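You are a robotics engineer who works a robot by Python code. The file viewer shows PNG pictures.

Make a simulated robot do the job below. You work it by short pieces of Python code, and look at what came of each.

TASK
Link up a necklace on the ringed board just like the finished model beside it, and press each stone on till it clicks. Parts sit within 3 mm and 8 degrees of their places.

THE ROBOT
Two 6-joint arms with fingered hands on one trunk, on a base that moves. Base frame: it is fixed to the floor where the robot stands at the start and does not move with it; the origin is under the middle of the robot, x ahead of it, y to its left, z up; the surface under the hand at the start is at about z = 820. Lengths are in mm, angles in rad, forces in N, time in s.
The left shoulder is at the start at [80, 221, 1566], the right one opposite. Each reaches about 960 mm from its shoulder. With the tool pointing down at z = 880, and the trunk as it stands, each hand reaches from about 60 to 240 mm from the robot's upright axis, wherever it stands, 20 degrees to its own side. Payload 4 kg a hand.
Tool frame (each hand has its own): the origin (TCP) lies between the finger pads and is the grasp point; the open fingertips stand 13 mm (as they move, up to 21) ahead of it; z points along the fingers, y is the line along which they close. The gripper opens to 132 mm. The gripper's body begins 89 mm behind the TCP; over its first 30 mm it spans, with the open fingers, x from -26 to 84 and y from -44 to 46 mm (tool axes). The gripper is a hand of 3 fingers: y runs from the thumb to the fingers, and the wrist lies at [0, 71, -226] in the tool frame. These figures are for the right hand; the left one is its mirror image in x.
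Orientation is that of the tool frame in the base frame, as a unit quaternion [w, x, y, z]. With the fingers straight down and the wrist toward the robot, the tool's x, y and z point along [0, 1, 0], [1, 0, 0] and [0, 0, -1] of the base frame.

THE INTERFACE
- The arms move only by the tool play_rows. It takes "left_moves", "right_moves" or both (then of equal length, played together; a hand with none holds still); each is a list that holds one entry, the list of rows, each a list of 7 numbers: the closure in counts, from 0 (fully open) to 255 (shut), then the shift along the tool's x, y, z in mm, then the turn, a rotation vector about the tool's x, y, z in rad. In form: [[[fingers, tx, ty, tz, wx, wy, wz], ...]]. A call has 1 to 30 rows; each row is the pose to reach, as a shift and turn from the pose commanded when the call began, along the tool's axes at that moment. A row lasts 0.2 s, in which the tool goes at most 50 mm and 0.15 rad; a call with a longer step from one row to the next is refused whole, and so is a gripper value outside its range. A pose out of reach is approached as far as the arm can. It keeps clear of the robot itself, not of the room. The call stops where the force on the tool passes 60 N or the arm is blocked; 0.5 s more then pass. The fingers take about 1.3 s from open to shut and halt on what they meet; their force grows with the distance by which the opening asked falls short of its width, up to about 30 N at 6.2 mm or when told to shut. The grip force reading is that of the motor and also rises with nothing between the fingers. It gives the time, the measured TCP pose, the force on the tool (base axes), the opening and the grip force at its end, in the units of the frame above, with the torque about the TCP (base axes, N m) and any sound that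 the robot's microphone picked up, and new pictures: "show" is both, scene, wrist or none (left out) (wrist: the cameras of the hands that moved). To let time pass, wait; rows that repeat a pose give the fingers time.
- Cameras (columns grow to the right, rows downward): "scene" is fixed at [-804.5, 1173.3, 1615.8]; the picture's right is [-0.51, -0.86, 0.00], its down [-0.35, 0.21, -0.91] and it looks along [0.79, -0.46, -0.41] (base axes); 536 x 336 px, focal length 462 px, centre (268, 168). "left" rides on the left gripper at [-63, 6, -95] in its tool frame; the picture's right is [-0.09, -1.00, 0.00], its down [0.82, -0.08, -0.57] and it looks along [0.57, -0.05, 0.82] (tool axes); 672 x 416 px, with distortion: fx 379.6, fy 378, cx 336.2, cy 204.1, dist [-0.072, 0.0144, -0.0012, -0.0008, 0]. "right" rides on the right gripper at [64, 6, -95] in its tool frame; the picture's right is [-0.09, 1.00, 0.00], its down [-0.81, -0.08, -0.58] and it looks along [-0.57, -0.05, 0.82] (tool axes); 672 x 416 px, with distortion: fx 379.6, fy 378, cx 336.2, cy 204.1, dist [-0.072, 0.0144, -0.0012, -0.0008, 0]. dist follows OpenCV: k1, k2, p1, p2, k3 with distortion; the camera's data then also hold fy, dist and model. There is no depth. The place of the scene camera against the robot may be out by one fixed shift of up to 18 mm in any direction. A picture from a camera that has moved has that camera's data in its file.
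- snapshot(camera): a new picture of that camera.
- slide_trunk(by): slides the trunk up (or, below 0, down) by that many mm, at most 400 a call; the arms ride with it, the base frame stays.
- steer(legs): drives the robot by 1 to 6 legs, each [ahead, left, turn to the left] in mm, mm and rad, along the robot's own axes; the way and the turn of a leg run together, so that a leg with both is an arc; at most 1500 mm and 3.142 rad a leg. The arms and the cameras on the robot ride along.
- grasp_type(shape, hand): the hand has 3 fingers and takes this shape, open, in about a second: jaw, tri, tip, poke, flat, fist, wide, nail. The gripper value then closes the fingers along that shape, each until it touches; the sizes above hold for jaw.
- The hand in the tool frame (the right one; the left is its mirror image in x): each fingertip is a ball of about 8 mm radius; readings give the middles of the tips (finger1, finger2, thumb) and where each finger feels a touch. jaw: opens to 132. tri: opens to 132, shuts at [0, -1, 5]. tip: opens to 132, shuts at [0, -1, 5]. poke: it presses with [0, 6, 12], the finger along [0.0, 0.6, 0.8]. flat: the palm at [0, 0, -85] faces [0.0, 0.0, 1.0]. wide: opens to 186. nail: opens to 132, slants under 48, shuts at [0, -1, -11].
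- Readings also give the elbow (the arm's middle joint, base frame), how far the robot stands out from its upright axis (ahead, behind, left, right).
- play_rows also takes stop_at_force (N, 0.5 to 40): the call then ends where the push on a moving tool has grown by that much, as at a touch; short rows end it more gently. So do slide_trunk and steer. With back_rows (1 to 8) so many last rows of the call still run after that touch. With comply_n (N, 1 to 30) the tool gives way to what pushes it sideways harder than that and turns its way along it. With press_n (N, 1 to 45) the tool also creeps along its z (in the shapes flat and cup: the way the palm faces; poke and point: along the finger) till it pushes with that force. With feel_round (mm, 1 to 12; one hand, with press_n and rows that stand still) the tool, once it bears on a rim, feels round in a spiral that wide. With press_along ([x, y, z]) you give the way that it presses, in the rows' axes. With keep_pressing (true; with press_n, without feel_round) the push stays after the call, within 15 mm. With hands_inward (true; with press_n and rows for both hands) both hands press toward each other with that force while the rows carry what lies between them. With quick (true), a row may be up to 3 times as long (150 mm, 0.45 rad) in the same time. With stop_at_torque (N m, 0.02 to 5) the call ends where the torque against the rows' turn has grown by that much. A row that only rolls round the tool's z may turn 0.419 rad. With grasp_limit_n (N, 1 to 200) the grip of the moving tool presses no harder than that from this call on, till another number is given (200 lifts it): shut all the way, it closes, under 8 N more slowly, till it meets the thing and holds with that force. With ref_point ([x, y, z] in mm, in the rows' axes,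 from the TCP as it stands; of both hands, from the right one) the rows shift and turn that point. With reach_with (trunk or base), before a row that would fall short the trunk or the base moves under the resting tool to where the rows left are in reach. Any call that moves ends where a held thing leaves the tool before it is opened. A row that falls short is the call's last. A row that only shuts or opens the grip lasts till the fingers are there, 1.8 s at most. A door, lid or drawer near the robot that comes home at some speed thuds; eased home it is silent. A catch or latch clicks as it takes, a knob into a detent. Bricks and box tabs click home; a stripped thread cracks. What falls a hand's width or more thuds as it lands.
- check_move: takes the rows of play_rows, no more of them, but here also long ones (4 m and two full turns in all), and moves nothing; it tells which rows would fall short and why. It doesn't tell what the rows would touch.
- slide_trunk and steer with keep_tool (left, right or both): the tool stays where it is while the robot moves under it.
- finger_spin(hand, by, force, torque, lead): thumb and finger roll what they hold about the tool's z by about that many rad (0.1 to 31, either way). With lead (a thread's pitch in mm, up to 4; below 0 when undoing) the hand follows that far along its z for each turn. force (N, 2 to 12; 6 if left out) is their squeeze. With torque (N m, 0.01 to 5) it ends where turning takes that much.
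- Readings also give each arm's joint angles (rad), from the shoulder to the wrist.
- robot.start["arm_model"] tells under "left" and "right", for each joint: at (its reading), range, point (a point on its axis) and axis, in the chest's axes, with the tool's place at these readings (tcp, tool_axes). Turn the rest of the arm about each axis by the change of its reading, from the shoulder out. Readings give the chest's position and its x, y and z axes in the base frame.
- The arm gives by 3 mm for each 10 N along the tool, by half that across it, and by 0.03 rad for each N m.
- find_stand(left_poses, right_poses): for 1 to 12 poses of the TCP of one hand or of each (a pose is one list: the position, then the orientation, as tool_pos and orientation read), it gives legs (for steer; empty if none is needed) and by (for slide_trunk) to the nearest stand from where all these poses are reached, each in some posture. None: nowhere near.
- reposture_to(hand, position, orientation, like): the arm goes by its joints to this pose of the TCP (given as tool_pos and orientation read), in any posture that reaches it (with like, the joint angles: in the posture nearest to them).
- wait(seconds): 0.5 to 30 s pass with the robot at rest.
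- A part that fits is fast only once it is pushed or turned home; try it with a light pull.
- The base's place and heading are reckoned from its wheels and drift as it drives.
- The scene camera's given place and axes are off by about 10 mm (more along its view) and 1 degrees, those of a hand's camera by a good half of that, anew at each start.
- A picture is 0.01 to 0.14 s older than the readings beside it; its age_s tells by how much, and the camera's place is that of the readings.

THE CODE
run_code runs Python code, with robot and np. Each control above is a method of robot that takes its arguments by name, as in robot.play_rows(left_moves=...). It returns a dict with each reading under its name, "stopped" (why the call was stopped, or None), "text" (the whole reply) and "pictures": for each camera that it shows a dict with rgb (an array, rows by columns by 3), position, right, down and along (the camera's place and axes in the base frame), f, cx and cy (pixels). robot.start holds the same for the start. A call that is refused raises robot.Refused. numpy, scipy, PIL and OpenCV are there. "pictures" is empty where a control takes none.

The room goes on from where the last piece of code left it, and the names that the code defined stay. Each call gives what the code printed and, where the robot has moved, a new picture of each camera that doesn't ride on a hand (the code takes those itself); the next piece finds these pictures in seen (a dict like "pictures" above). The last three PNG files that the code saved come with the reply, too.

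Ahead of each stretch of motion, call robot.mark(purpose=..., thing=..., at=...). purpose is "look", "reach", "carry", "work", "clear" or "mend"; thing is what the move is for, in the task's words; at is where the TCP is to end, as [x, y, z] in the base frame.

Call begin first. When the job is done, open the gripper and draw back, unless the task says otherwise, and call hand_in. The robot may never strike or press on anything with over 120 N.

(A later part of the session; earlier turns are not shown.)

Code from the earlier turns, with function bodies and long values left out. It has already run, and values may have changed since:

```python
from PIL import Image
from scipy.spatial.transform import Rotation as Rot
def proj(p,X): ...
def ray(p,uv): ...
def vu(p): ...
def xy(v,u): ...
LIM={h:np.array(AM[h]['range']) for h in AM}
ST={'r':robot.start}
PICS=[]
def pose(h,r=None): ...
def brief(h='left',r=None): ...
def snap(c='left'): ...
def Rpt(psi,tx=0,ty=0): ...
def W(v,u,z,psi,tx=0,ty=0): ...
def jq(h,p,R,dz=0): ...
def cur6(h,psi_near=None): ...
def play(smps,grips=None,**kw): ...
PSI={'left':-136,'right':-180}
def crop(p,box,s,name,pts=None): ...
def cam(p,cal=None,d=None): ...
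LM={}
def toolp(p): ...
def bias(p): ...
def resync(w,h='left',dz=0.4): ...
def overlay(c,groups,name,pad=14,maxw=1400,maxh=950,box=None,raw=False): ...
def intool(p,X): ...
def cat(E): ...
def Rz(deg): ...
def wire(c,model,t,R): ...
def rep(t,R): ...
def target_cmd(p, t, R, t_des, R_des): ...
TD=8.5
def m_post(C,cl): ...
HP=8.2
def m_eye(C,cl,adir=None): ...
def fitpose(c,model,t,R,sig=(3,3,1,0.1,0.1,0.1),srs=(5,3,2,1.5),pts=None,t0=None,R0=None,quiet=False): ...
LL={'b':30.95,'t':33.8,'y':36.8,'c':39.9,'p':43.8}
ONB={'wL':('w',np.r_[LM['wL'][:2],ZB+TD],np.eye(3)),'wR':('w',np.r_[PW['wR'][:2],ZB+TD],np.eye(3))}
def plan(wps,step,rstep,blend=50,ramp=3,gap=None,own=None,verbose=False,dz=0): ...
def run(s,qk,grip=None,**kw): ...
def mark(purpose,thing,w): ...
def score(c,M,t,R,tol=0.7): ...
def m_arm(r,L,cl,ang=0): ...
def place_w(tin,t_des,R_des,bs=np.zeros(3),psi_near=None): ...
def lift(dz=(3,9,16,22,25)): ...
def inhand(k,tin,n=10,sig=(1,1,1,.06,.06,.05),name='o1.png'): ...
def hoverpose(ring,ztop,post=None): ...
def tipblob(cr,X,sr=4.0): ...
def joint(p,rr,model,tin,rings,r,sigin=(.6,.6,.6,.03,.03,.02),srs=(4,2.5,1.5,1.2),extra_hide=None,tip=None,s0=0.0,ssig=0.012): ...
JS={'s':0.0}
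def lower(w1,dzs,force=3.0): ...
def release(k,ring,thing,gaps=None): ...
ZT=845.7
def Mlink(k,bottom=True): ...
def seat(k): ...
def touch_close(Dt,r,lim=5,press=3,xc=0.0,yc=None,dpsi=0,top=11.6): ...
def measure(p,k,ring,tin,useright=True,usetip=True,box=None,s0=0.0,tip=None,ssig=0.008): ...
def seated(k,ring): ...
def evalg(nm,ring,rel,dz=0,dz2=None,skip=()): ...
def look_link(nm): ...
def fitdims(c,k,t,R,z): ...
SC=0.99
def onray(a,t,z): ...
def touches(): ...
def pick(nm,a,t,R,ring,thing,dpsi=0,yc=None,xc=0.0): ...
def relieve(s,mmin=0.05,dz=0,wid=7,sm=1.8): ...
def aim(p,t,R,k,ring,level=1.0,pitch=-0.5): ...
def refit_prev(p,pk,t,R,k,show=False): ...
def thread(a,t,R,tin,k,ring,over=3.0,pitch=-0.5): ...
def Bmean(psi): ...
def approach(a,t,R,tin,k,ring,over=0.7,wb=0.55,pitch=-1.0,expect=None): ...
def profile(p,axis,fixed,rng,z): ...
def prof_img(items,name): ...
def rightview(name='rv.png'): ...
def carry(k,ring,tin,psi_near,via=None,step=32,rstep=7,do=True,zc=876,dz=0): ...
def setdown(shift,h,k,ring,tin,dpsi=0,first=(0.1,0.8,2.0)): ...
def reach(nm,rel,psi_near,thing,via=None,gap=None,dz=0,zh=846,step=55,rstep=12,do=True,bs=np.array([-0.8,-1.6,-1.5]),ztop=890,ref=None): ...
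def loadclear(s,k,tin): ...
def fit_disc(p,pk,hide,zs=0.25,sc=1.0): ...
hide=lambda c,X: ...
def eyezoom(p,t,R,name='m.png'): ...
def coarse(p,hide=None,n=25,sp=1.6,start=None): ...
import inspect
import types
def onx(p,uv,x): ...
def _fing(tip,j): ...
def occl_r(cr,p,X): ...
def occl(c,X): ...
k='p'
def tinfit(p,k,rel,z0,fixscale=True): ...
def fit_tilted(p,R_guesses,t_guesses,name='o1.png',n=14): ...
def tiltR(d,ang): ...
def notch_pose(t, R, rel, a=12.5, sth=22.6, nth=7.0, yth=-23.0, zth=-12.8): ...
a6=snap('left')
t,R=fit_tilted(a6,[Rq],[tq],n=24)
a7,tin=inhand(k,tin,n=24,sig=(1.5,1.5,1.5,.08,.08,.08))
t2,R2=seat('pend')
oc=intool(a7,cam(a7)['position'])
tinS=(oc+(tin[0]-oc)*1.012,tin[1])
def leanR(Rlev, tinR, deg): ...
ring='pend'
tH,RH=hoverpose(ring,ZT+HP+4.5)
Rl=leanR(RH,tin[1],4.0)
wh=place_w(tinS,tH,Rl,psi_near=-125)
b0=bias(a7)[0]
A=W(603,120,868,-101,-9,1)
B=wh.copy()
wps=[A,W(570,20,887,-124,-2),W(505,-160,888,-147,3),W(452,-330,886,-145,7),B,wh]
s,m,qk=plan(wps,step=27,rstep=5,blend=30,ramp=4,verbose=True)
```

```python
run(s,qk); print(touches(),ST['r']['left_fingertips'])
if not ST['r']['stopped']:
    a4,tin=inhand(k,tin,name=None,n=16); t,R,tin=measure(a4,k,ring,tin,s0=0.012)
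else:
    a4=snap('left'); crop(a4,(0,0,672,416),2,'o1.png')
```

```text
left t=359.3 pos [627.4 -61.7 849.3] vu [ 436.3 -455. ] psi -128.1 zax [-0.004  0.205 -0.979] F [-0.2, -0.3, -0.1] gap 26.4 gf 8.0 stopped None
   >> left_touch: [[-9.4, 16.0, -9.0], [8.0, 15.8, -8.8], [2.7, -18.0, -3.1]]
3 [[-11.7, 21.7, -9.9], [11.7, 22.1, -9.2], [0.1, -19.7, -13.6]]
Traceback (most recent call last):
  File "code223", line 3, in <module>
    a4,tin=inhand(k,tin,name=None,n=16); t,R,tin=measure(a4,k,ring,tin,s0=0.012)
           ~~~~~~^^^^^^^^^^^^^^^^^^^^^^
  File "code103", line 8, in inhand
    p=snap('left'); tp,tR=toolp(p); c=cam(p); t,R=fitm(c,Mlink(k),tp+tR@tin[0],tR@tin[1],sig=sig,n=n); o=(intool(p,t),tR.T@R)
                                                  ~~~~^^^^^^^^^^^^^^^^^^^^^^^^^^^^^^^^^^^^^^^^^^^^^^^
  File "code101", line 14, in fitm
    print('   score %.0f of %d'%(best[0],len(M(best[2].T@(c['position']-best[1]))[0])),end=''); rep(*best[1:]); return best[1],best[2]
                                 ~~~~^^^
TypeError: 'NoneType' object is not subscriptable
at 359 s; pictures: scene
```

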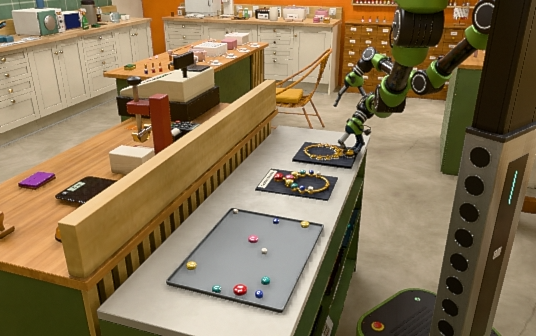

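```python
import traceback
p=PICS[-1]; tp,tR=toolp(p); c=cam(p); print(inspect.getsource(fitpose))
try: fitpose(c,Mlink(k),tp+tR@tin[0],tR@tin[1],sig=(1,1,1,.06,.06,.05),srs=(5,3,2,1.5),quiet=True)
except Exception: print(traceback.format_exc())
crop(p,(0,0,672,416),2,'o1.png')
```

```text
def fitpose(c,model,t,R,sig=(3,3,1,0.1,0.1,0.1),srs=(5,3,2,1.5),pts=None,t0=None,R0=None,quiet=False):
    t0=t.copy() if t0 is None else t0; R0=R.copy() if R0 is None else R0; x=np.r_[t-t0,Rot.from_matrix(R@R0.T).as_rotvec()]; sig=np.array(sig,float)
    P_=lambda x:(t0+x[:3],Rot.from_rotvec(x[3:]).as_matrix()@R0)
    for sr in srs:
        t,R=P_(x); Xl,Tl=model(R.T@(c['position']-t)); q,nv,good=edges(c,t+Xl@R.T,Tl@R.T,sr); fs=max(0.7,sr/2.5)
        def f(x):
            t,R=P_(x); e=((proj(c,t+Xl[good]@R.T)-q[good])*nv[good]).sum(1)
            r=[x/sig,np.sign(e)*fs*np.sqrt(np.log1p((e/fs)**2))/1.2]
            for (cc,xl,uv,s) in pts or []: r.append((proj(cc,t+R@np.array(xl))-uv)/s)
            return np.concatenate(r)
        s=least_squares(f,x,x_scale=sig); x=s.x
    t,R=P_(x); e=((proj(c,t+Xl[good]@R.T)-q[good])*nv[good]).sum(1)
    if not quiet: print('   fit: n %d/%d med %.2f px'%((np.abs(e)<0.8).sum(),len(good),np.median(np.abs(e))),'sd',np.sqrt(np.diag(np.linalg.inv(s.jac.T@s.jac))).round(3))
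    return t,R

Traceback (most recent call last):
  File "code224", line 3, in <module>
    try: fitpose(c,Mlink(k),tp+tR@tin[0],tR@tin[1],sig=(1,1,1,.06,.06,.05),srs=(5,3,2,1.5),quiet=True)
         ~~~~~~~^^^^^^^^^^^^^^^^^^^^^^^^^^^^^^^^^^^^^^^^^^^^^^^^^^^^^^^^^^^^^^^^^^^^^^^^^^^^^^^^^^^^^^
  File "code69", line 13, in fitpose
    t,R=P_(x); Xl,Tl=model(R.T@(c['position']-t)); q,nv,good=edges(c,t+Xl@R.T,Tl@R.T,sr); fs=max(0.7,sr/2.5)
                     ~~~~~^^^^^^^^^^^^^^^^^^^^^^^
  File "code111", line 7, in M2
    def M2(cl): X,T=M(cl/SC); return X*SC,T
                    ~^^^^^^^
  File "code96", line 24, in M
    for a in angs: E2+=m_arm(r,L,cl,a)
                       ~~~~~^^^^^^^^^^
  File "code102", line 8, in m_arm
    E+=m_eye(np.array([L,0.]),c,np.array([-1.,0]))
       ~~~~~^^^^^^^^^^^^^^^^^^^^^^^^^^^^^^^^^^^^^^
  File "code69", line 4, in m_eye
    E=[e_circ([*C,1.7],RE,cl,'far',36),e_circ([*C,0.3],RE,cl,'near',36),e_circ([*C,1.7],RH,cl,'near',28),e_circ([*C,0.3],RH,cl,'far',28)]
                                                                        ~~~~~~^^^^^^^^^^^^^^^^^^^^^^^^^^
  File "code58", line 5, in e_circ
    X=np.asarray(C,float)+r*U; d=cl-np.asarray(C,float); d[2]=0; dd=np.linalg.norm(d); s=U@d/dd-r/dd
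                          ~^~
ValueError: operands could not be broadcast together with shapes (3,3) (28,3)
at 359 s; pictures: o1.png
```

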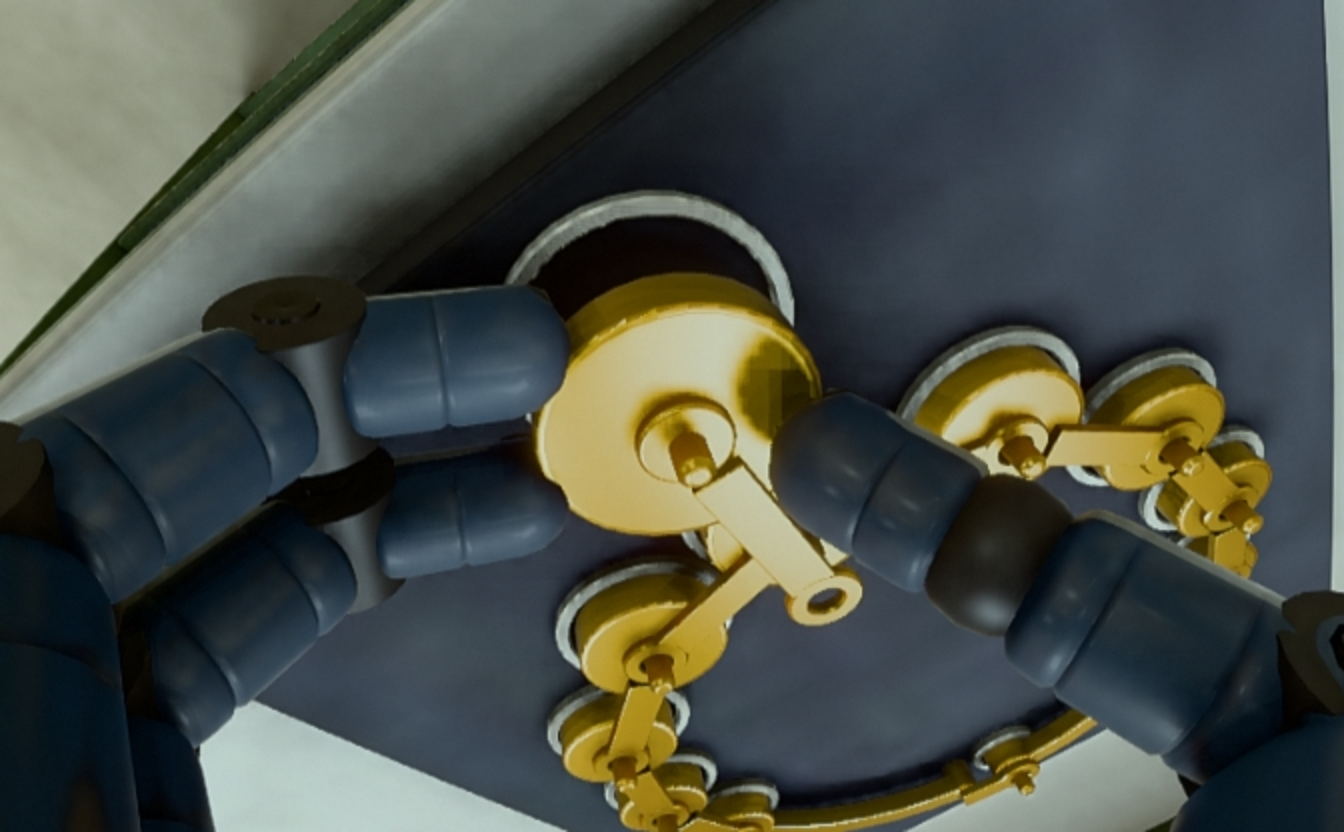

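```python
import linecache,re
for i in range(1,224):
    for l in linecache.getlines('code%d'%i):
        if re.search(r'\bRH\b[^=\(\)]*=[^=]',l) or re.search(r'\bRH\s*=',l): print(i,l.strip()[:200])
used=set()
for n_,f in list(globals().items()):
    if isinstance(f,types.FunctionType) and f.__code__.co_filename.startswith('code'):
        st=[f.__code__]
        while st:
            co=st.pop(); import dis
            used|={i.argval for i in dis.get_instructions(co) if i.opname=='LOAD_GLOBAL'}; st+=[x for x in co.co_consts if isinstance(x,types.CodeType)]
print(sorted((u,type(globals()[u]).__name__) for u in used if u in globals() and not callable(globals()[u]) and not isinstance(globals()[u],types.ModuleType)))
```

```text
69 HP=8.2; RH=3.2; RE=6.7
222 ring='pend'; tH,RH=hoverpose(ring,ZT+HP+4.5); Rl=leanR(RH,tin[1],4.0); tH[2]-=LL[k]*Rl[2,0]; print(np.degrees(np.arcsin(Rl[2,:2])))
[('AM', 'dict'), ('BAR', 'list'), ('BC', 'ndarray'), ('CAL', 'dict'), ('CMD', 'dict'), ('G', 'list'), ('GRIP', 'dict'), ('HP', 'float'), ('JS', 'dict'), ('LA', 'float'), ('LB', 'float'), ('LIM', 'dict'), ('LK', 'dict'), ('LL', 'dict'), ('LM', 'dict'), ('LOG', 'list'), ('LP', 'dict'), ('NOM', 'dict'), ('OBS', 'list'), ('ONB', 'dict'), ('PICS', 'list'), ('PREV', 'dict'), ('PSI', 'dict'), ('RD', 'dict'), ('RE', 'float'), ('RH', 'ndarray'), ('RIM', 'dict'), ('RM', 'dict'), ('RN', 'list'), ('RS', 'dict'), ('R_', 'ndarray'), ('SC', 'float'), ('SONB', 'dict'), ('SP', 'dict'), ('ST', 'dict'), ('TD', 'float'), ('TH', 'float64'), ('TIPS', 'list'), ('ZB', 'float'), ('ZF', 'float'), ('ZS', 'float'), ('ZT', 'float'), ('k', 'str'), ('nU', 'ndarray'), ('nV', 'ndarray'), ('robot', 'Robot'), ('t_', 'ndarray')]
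at 359 s; pictures: none, as the robot has not moved
```

```python
RH=3.2
a4,tin=inhand(k,tin,name=None,n=20,sig=(1.5,1.5,1.5,.08,.08,.06)); print(np.degrees(np.arccos(-tin[1][2,2])))
t,R,tin=measure(a4,k,ring,tin,s0=0.012)
```

```text
score 64 of 146   pose vu [ 433.78 -455.55] z 859.93 dir 1.42 pitch(up+) -1.6 roll(left up+) 0.0
   in tool [ -1.    -0.87 -10.29] turn vs before [ 2.8 -1.7 -1.3]
12.960219067169783
   coarse score 312 of 414 true-read [1.04 0.32] -0.18
   tip blob [390.38 261.91] strength 90 predicted [389.94 261.6 ]
   joint: inliers [(64, 79), (321, 408), (14, 18), (83, 97)] tip res [0.13 0.09] d [ 0.   -0.02  0.  ] din [-0.03  0.03 -0.06] [ 0.4 -0.1 -0.2] scale 0.0047
   pose vu [ 435.03 -455.37] z 859.46 dir 1.66 pitch(up+) -1.4 roll(left up+) 0.4
   disc bottom - ring [ 1.62 -0.27] over seat 13.76 bias [ 1.03 -0.1 ] -1.54
   eye - post cen [0.53 1.22] eye underside over tip 4.49
o1.png box (239, 120, 465, 321) scale 3
o2.png box (336, 223, 420, 287) scale 6
at 359 s; pictures: o1.png, o2.png
```

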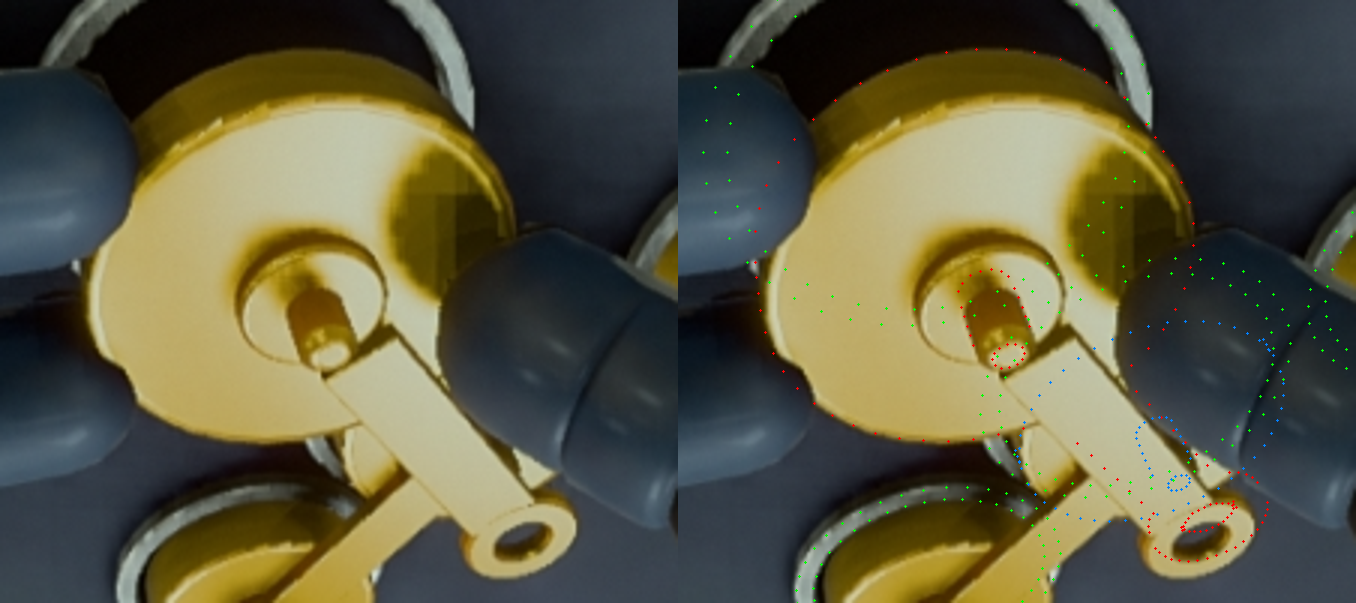

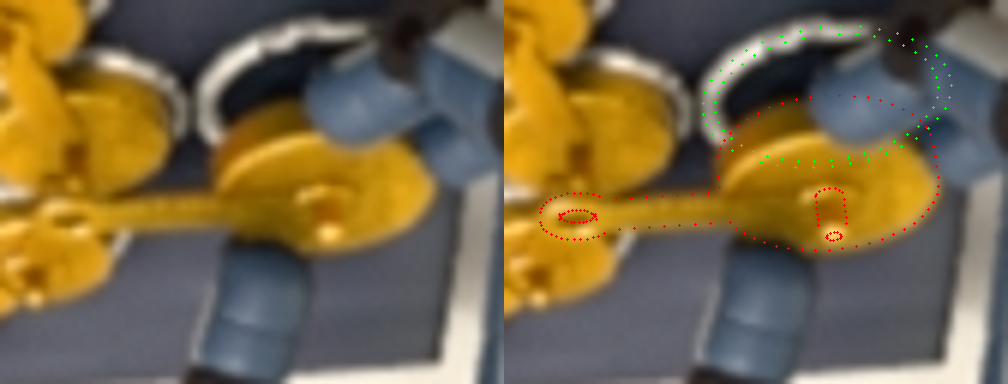

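```python
c=cam(a4); rr=PICS[-1]; cr=cam(rr); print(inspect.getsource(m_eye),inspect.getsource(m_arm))
Me=lambda cl:cat(m_eye(np.array([0,0.]),cl,np.array([-1.,0])))
E0=t+R@[LL[k]*SC*(1+JS['s']),0,0]
best=None
for dx in (-1.2,0,1.2):
    for dy in (-1.2,0,1.2):
        te,Re=fitpose(c,Me,E0+np.r_[xy(dx,dy),0],R,sig=(2,2,.05,.002,.002,.002),srs=(2.5,1.5,1.2),quiet=True); sc_=score(c,Me,te,Re)
        if best is None or sc_>best[0]: best=(sc_,te,Re)
sc_,te,Re=best; print(sc_,vu(te-E0).round(2),vu(te-ONB['cen'][1]).round(2),te[2]-ZT-HP)
uv=proj(c,te).astype(int); P=ONB['cen'][1]
overlay(c,[wire(c,Me,te,Re),P+[0,0,HP]],'o1.png',box=(uv[0]-40,uv[1]-35,uv[0]+35,uv[1]+25),raw=True,maxw=1500)
uv=proj(cr,te).astype(int); overlay(cr,[wire(cr,Me,te,Re),P+[0,0,HP]],'o2.png',box=(uv[0]-20,uv[1]-20,uv[0]+30,uv[1]+20),raw=True,maxw=1500)
```

```text
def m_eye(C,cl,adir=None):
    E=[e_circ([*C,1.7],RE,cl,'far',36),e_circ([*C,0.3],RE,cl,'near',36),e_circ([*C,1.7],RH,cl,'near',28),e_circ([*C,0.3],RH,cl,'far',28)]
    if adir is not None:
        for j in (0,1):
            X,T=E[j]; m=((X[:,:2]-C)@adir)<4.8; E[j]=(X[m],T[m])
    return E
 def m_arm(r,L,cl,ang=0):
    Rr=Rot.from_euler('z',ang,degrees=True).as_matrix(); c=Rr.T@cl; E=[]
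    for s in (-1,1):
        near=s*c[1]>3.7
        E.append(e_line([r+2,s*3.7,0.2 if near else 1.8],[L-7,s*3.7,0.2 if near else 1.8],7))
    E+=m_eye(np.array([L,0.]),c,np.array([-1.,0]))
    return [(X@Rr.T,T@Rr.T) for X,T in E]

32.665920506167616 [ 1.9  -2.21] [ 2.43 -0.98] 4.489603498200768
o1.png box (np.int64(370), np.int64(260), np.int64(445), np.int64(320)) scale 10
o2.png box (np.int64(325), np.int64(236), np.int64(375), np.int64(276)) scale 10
at 359 s; pictures: o1.png, o2.png
```

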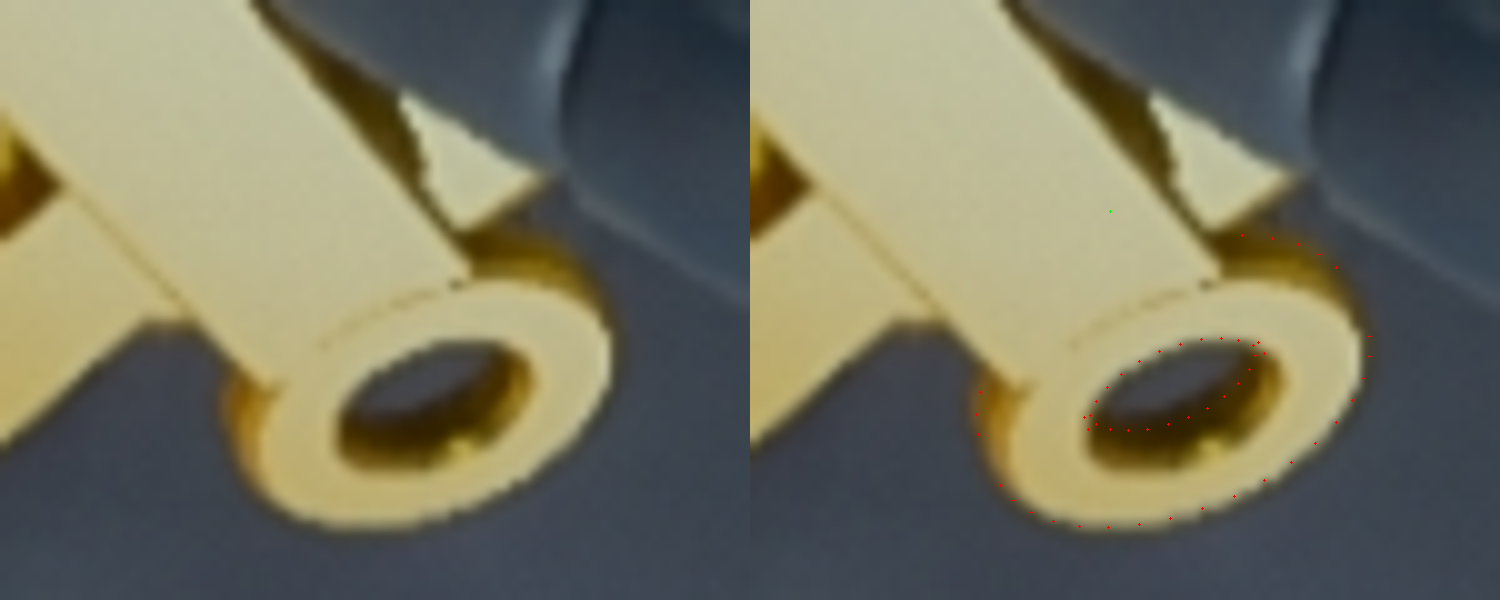

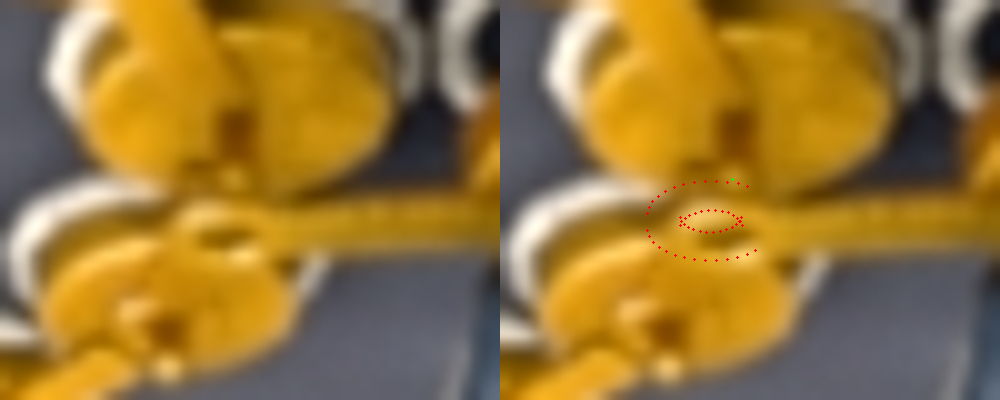

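```python
def tri2(c1,u1,c2,u2):
    A_=np.zeros((3,3)); b_=np.zeros(3)
    for cc,uu,w_ in ((c1,u1,6.),(c2,u2,1.)):
        d=ray(cc,np.array([uu],float))[0]; d/=np.linalg.norm(d); Pm=(np.eye(3)-np.outer(d,d))*w_; A_+=Pm; b_+=Pm@cc['position']
    X=np.linalg.solve(A_,b_); return X,(proj(c1,X)-u1).round(2),(proj(c2,X)-u2).round(2)
X,e1,e2=tri2(c,(413.0,300.0),cr,(346.7,259.5)); print('eye top - post',vu(X-P).round(2),'underside over tip %.2f'%(X[2]-2-ZT-HP),e1,e2,'dist from disc centre',np.linalg.norm(X-t))
t5,R5=fitpose(c,Mlink(k),t,R,sig=(.7,.7,.5,.06,.06,.04),srs=(2.5,1.5,1.2),pts=[(c,[LL[k]*SC,0,1.9],np.array([413.0,300.0]),0.15),(cr,[LL[k]*SC,0,1.9],np.array([346.7,259.5]),0.2),(cr,[0,0,HP],np.array([390.38,261.91]),0.3)]); rep(t5,R5); print(score(c,Mlink(k),t5,R5),score(c,Mlink(k),t,R))
E=t5+R5@[LL[k]*SC,0,0]; print(vu(E-P).round(2),E[2]-ZT-HP,vu(t5+R5@[0,0,-TD]-LM['pend']).round(2))
overlay(c,[wire(c,Mlink(k),t5,R5)],'o1.png',pad=15,raw=True,maxw=1500); uv=proj(cr,t5+R5@[12,0,0]).astype(int); overlay(cr,[wire(cr,Mlink(k),t5,R5)],'o2.png',box=(uv[0]-42,uv[1]-32,uv[0]+42,uv[1]+32),raw=True,maxw=1300)
```

```text
eye top - post [ 1.24 -0.66] underside over tip 5.26 [0.16 0.11] [ 0.18 -0.31] dist from disc centre 44.28315103649426
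   fit: n 73/146 med 0.38 px sd [0.12  0.082 0.166 0.008 0.008 0.002]
   pose vu [ 435.66 -455.42] z 859.17 dir -0.70 pitch(up+) 0.3 roll(left up+) 0.9
69.2618187243637 60.70079037790254
[ 0.99 -0.61] 5.484639101571521 [ 2.51 -0.24]
o1.png box (251, 122, 446, 327) scale 3
o2.png box (np.int64(335), np.int64(223), np.int64(419), np.int64(287)) scale 7
at 359 s; pictures: o1.png, o2.png
```

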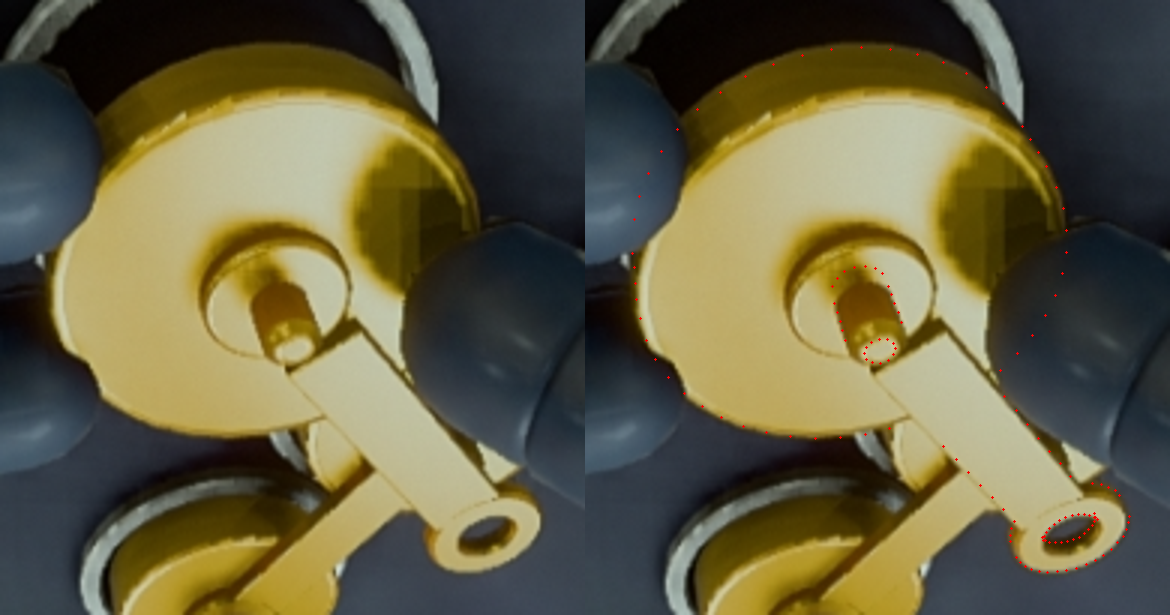

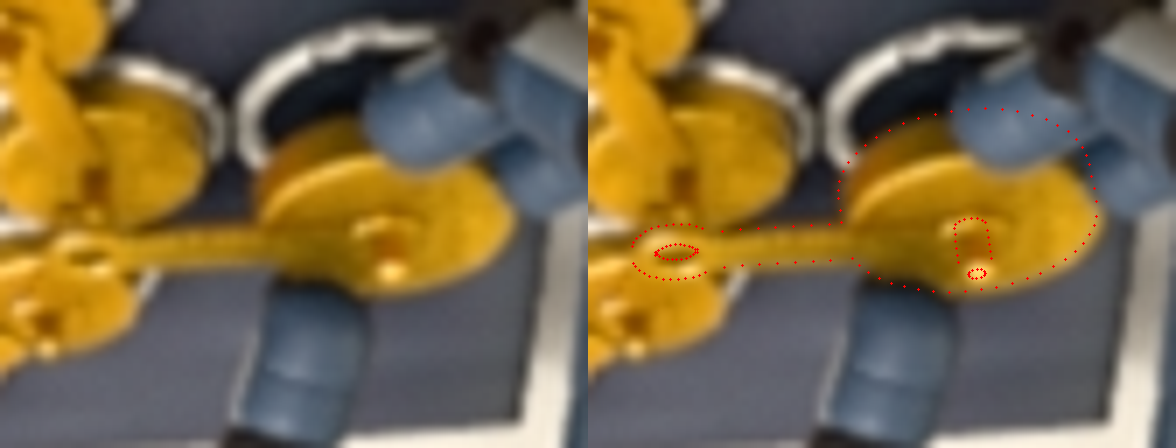

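```python
tp,tR=toolp(a4); t5=t5+np.r_[xy(0.1,0),-0.1]; tin=(intool(a4,t5),tR.T@R5)
P=ONB['cen'][1]+np.r_[xy(-0.15,0),0]
d=vu(P-LM['pend']); Rd=leanR(Rz(np.degrees(np.arctan2(d[1],d[0]))),tin[1],2.5)
Ed=P+np.r_[xy(-0.15,0),HP+0.9]; td=Ed-Rd@[LL[k]*SC,0,0]; print('disc - ring then',vu(td+Rd@[0,0,-TD]-LM['pend']).round(2))
w1=target_cmd(a4,t5,R5,td,Rd); w0=cur6('left',PSI['left']); print(vu(w1-w0).round(2),(w1-w0)[2:].round(2))
s=np.array([w0+(w1-w0)*f for f in (0.5,1,1,1)]); s[:,2]=w0[2]+(w1[2]-w0[2])*np.array([0.1,0.4,0.8,1])
zb=pose('left')[0][2]-w0[2]; r=play({'left':s},stop_at_force=2.5); PSI['left']=w1[3]; resync(w1,dz=-zb); brief()
a4=snap('left'); t,R,tin=measure(a4,k,ring,tin,s0=0.0,ssig=0.006)
c=cam(a4); cr=cam(PICS[-1]); te=t+R@[LL[k]*SC*(1+JS['s']),0,0]; uv=proj(c,te).astype(int)
im1=overlay(c,[wire(c,Me,te,R),P+[0,0,HP]],None,box=(uv[0]-40,uv[1]-35,uv[0]+35,uv[1]+25),raw=True,maxw=1500); print('left box',uv-[40,35])
uv=proj(cr,te).astype(int); im2=overlay(cr,[wire(cr,Me,te,R),P+[0,0,HP]],None,box=(uv[0]-35,uv[1]-20,uv[0]+40,uv[1]+20),raw=True,maxw=1500); print('right box',uv-[35,20])
Image.fromarray(np.vstack([im1,im2])).save('o3.png')
```

```text
disc - ring then [ 0.96 -0.28]
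[-1.68 -0.09] [-3.15  0.38 -3.35  0.3 ]
left t=360.5 pos [626.4 -62.1 847.4] vu [ 435.3 -454.7] psi -127.6 zax [-0.002  0.15  -0.989] F [0.4, 0.7, 0.4] gap 26.1 gf 8.3 stopped None
   >> left_touch: [[-9.6, 16.7, -9.4], [8.8, 16.0, -9.0], [3.0, -17.6, -3.2]]
   coarse score 297 of 387 true-read [ 0.16 -0.53] -0.38
   tip blob [390.67 260.35] strength 77 predicted [390.52 260.3 ]
   joint: inliers [(78, 98), (311, 376), (9, 9), (90, 106)] tip res [0.36 0.12] d [ 0.03  0.05 -0.1 ] din [-0.32  0.17 -0.08] [0.2 0.2 0.1] scale -0.0027
   pose vu [ 434.19 -454.59] z 856.97 dir -0.29 pitch(up+) -1.2 roll(left up+) -1.8
   disc bottom - ring [0.8  0.19] over seat 11.27 bias [1.34 0.26] -0.78
   eye - post cen [-0.61  0.53] eye underside over tip 2.13
o1.png box (241, 121, 470, 327) scale 3
o2.png box (336, 222, 420, 286) scale 6
left box [370 260]
right box [313 235]
at 361 s; pictures: scene, o1.png, o2.png, o3.png
```

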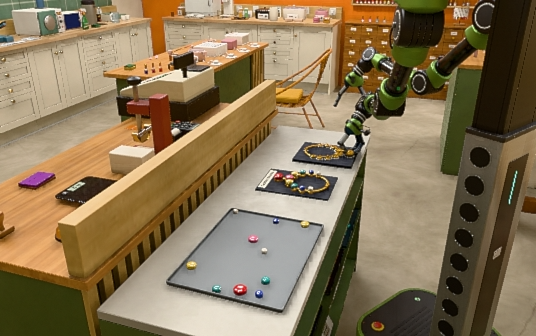

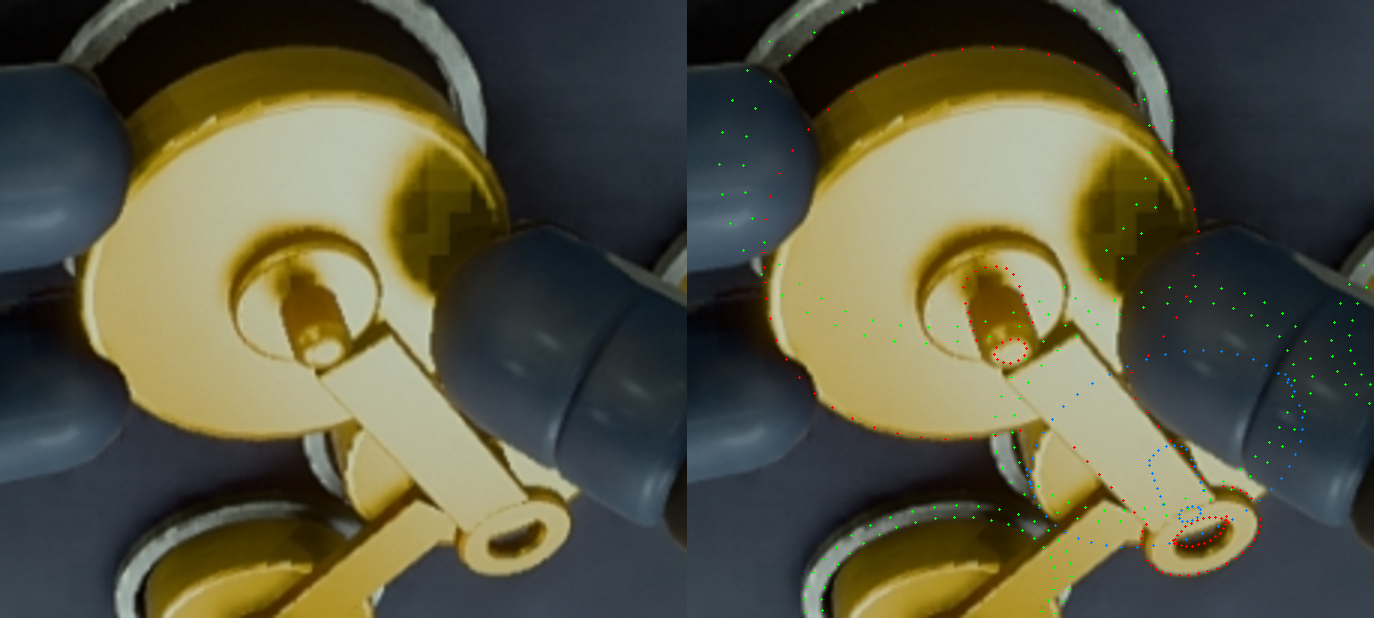

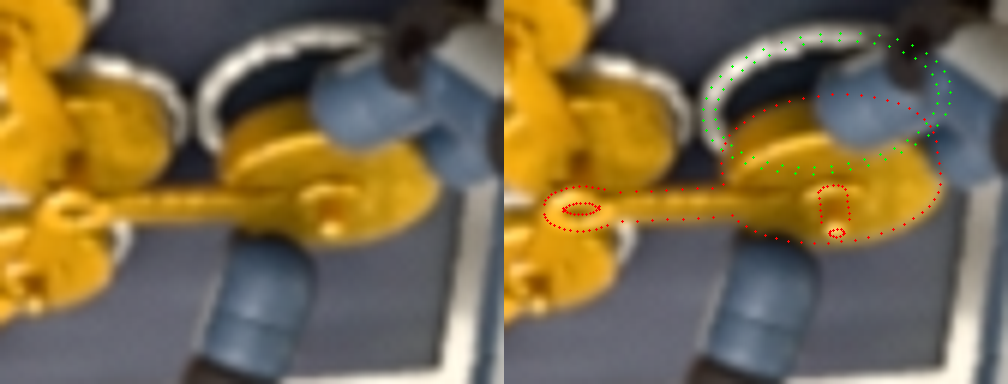

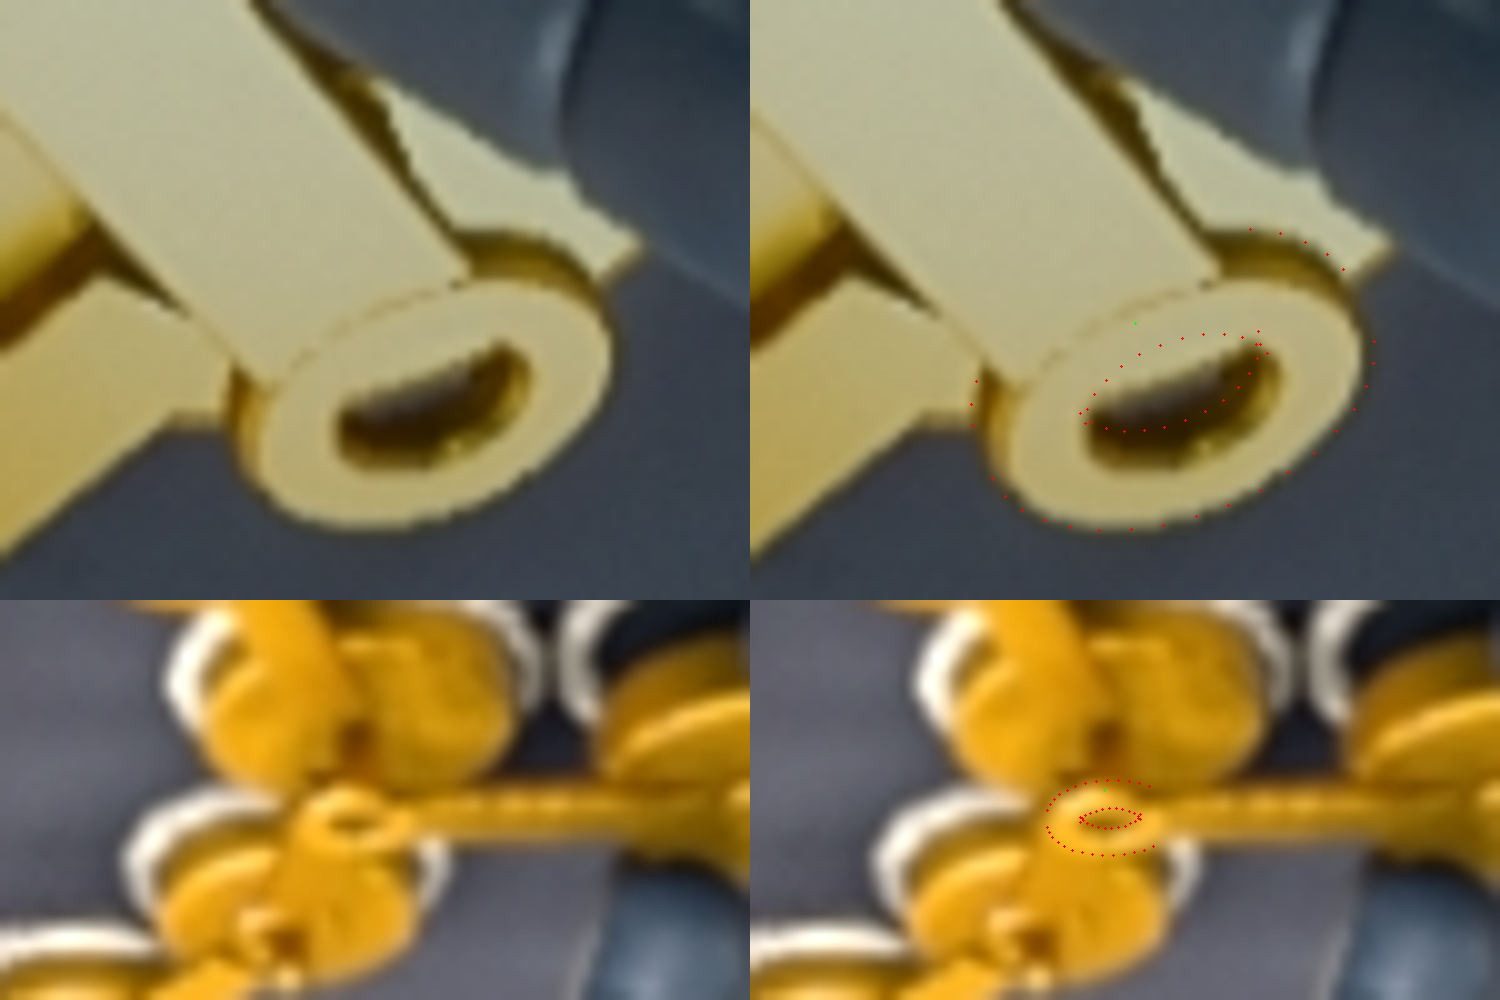

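```python
P0=ONB['cen'][1]
for ur in ((347.2,257.0),(347.5,256.7)):
    X,e1,e2=tri2(c,(413.0,299.9),cr,ur); print('eye top - post',vu(X-P0).round(2),'underside over tip %.2f'%(X[2]-2-ZT-HP),e1,e2)
print('right px of post tip, base',proj(cr,P0+[0,0,HP]).round(2),proj(cr,P0).round(2),'mm per px',np.linalg.norm(P0-cr['position'])/380)
# check the left camera's registration on the visible posts
G2=[]
for nm in ('yR','tR','yL','tL','bR','bL'):
    X=ONB[nm][1]+[0,0,HP]; G2.append(wire(c,lambda cl:cat(m_post([0,0],cl)),ONB[nm][1],np.eye(3)))
overlay(c,[np.vstack(G2),wire(c,Mlink('c',bottom=False),*ONB['cen'][1:])],'o1.png',box=(270,170,640,416),maxw=1500)
```

```text
eye top - post [0.53 0.48] underside over tip 1.32 [0.24 0.18] [ 0.29 -0.46]
eye top - post [0.42 0.47] underside over tip 1.33 [0.08 0.06] [ 0.1  -0.16]
right px of post tip, base [347.82 253.56] [347.46 247.  ] mm per px 1.0594721425629015
o1.png box (270, 170, 640, 416) scale 3
at 361 s; pictures: o1.png
```

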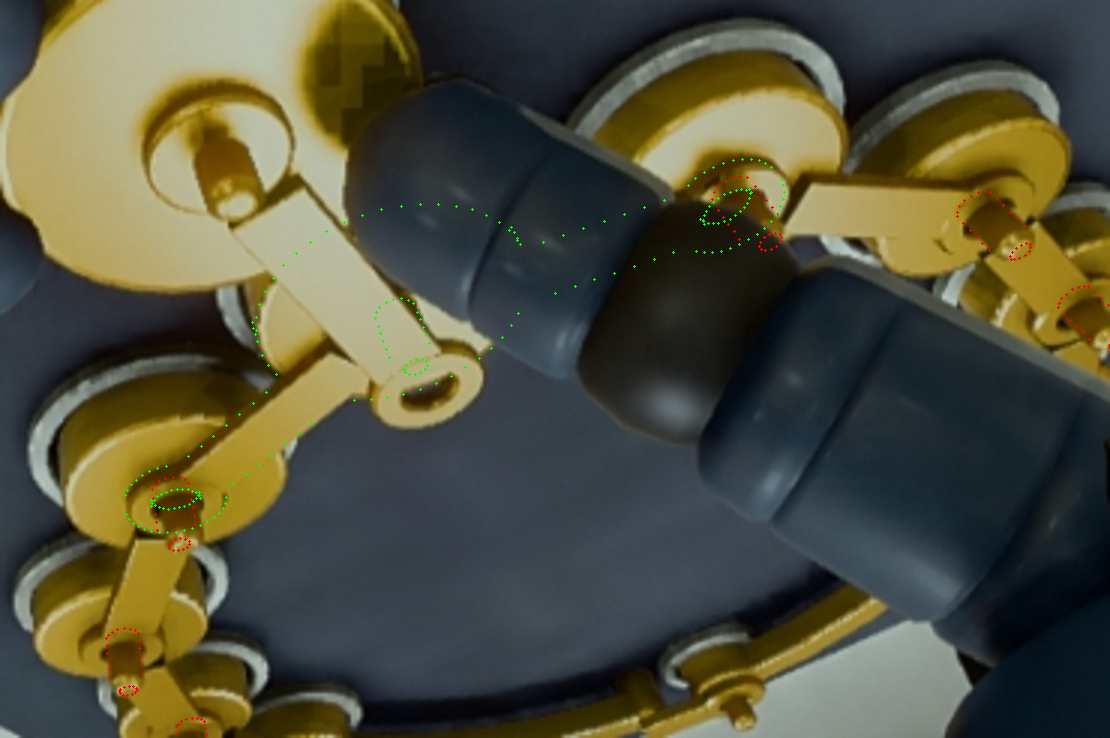

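```python
w1=cur6('left',PSI['left']); w1[:2]+=xy(-0.5,-0.45)
lower(w1,np.array([0.1,0.8,2.0,3.2,4.2]),force=2.0)
a4,tin2=inhand(k,tin,name=None,sig=(1,1,1,.08,.08,.05),n=12); t,R,tin2=measure(a4,k,ring,tin2,s0=0.0,ssig=0.006)
im1=crop(a4,(370,260,445,320),10,None); im2=crop(PICS[-1],(313,225,388,285),10,None); Image.fromarray(np.hstack([im1,im2])).save('o3.png')
```

```text
left t=362.0 pos [628.4 -63.6 841.6] vu [ 435.8 -457.1] psi -127.6 zax [ 0.     0.152 -0.988] F [0.4, -0.2, -0.5] gap 25.5 gf 8.2 stopped None
   >> left_touch: [[-8.6, 15.3, -8.9], [9.7, 16.3, -8.9], [2.0, -19.0, -2.8]]
   score 92 of 149   pose vu [ 433.91 -455.23] z 851.95 dir -0.44 pitch(up+) -1.7 roll(left up+) -3.1
   in tool [ -0.96  -1.64 -10.07] turn vs before [-1.3  0.5  0.1]
   coarse score 267 of 351 true-read [0.28 0.47] 0.23
   tip blob [389.82 256.22] strength 47 predicted [390.51 256.28]
   joint: inliers [(100, 115), (279, 344), (7, 7), (60, 83)] tip res [ 0.45 -0.02] d [ 0.03  0.05 -0.05] din [ 0.03 -0.08 -0.03] [ 0.1 -0.2  0.1] scale 0.0014
   pose vu [ 434.39 -454.74] z 852.06 dir -0.52 pitch(up+) -1.7 roll(left up+) -2.9
   disc bottom - ring [ 0.95 -0.12] over seat 6.38 bias [ 1.83 -0.11] -1.75
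   eye - post cen [-0.24  0.2 ] eye underside over tip -3.09
o1.png box (242, 120, 478, 328) scale 3
o2.png box (336, 217, 420, 281) scale 6
at 362 s; pictures: scene, o1.png, o2.png, o3.png
```

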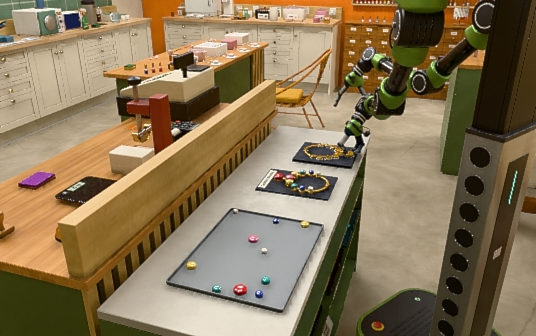

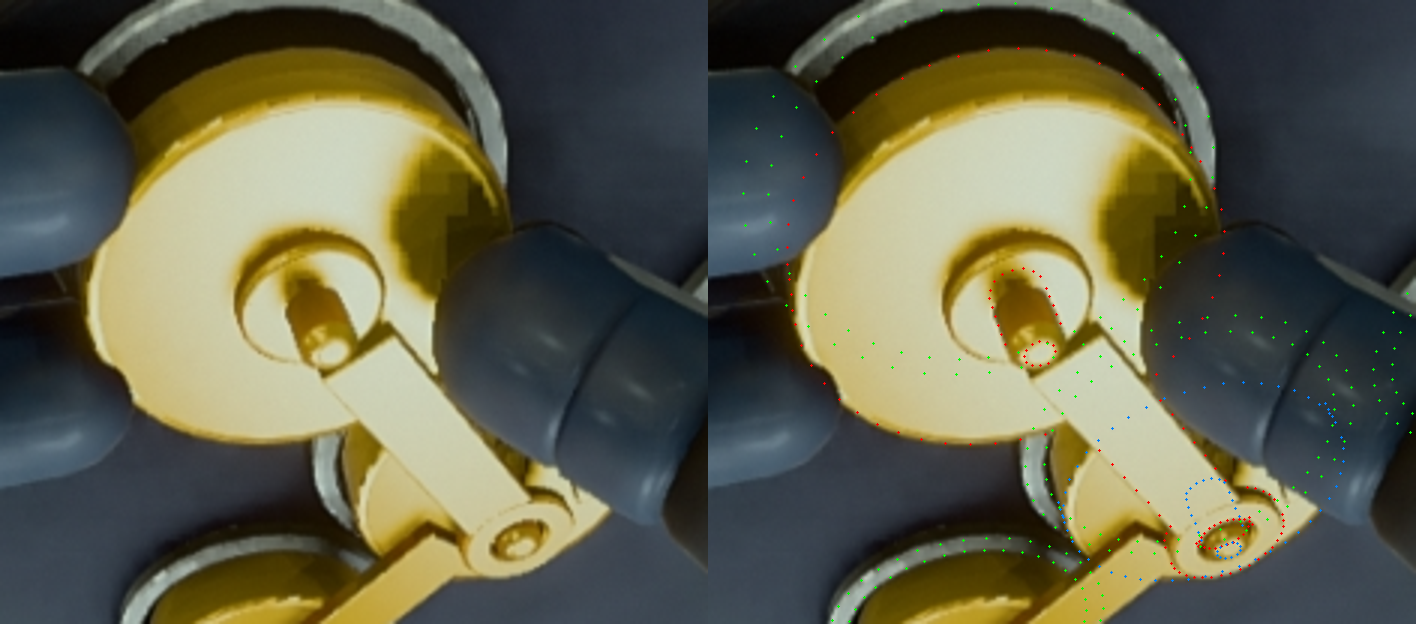

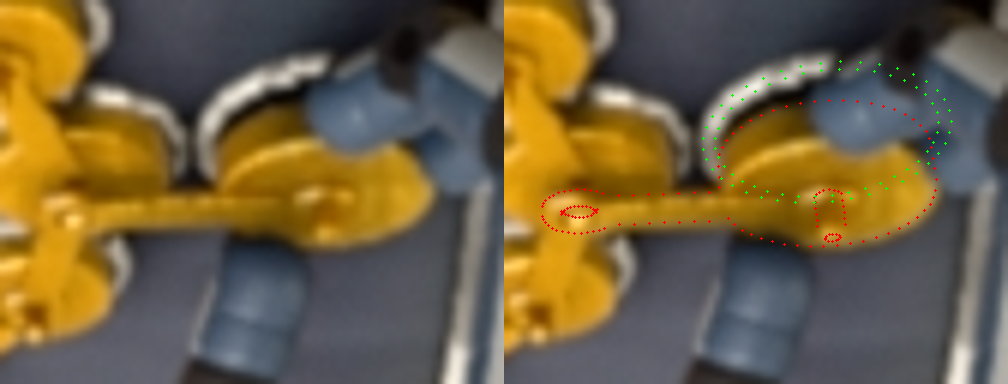

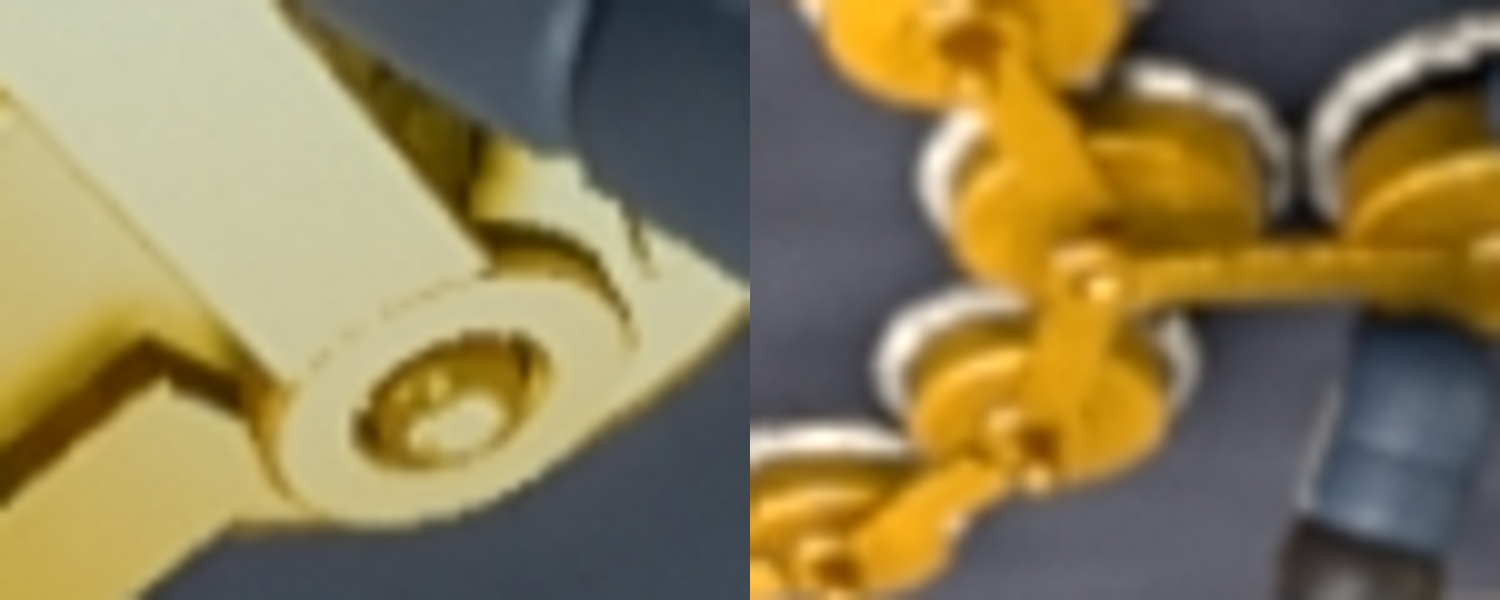

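```python
tin=tin2; w1=cur6('left',PSI['left']); w1[:2]+=xy(-0.6,0.0)
lower(w1,np.array([1.0,2.2,3.3,4.3,5.2,6.0]),force=2.0)
a4,tin2=inhand(k,tin,name=None,sig=(1,1,1,.08,.08,.05),n=12); t,R,tin2=measure(a4,k,ring,tin2,s0=0.0,ssig=0.006)
```

```text
left t=364.0 pos [624.5 -64.3 838.6] vu [ 432.4 -455.1] psi -127.6 zax [-0.002  0.15  -0.989] F [0.9, 0.3, 0.5] gap 25.6 gf 7.6 stopped stopped in row 6 (left hand): the force on the tool changed by as much as was asked; the commanded pose now lies on the row's line, as far along as the tool got
   >> left_touch: [[-9.4, 16.1, -8.9], [9.1, 15.3, -9.1], [2.4, -19.7, -3.2]]
   score 78 of 147   pose vu [ 432.21 -454.34] z 848.77 dir -0.57 pitch(up+) -2.6 roll(left up+) -3.1
   in tool [ -0.94  -1.74 -10.12] turn vs before [-0.6 -0.4  0.1]
   coarse score 244 of 322 true-read [1.29 0.12] 0.17
   tip blob [390.13 253.72] strength 113 predicted [390.72 253.82]
   joint: inliers [(85, 98), (249, 319), (6, 6), (52, 94)] tip res [ 0.34 -0.06] d [ 0.05  0.09 -0.09] din [ 0.03 -0.02 -0.02] [-0.  -0.1  0. ] scale 0.0019
   pose vu [ 433.7  -454.22] z 848.73 dir -0.62 pitch(up+) -2.5 roll(left up+) -3.1
   disc bottom - ring [0.13 0.37] over seat 3.05 bias [1.66 0.39] -2.1
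   eye - post cen [-0.93  0.64] eye underside over tip -7.06
o1.png box (242, 120, 481, 337) scale 3
o2.png box (336, 215, 420, 279) scale 6
at 364 s; pictures: scene, o1.png, o2.png
```

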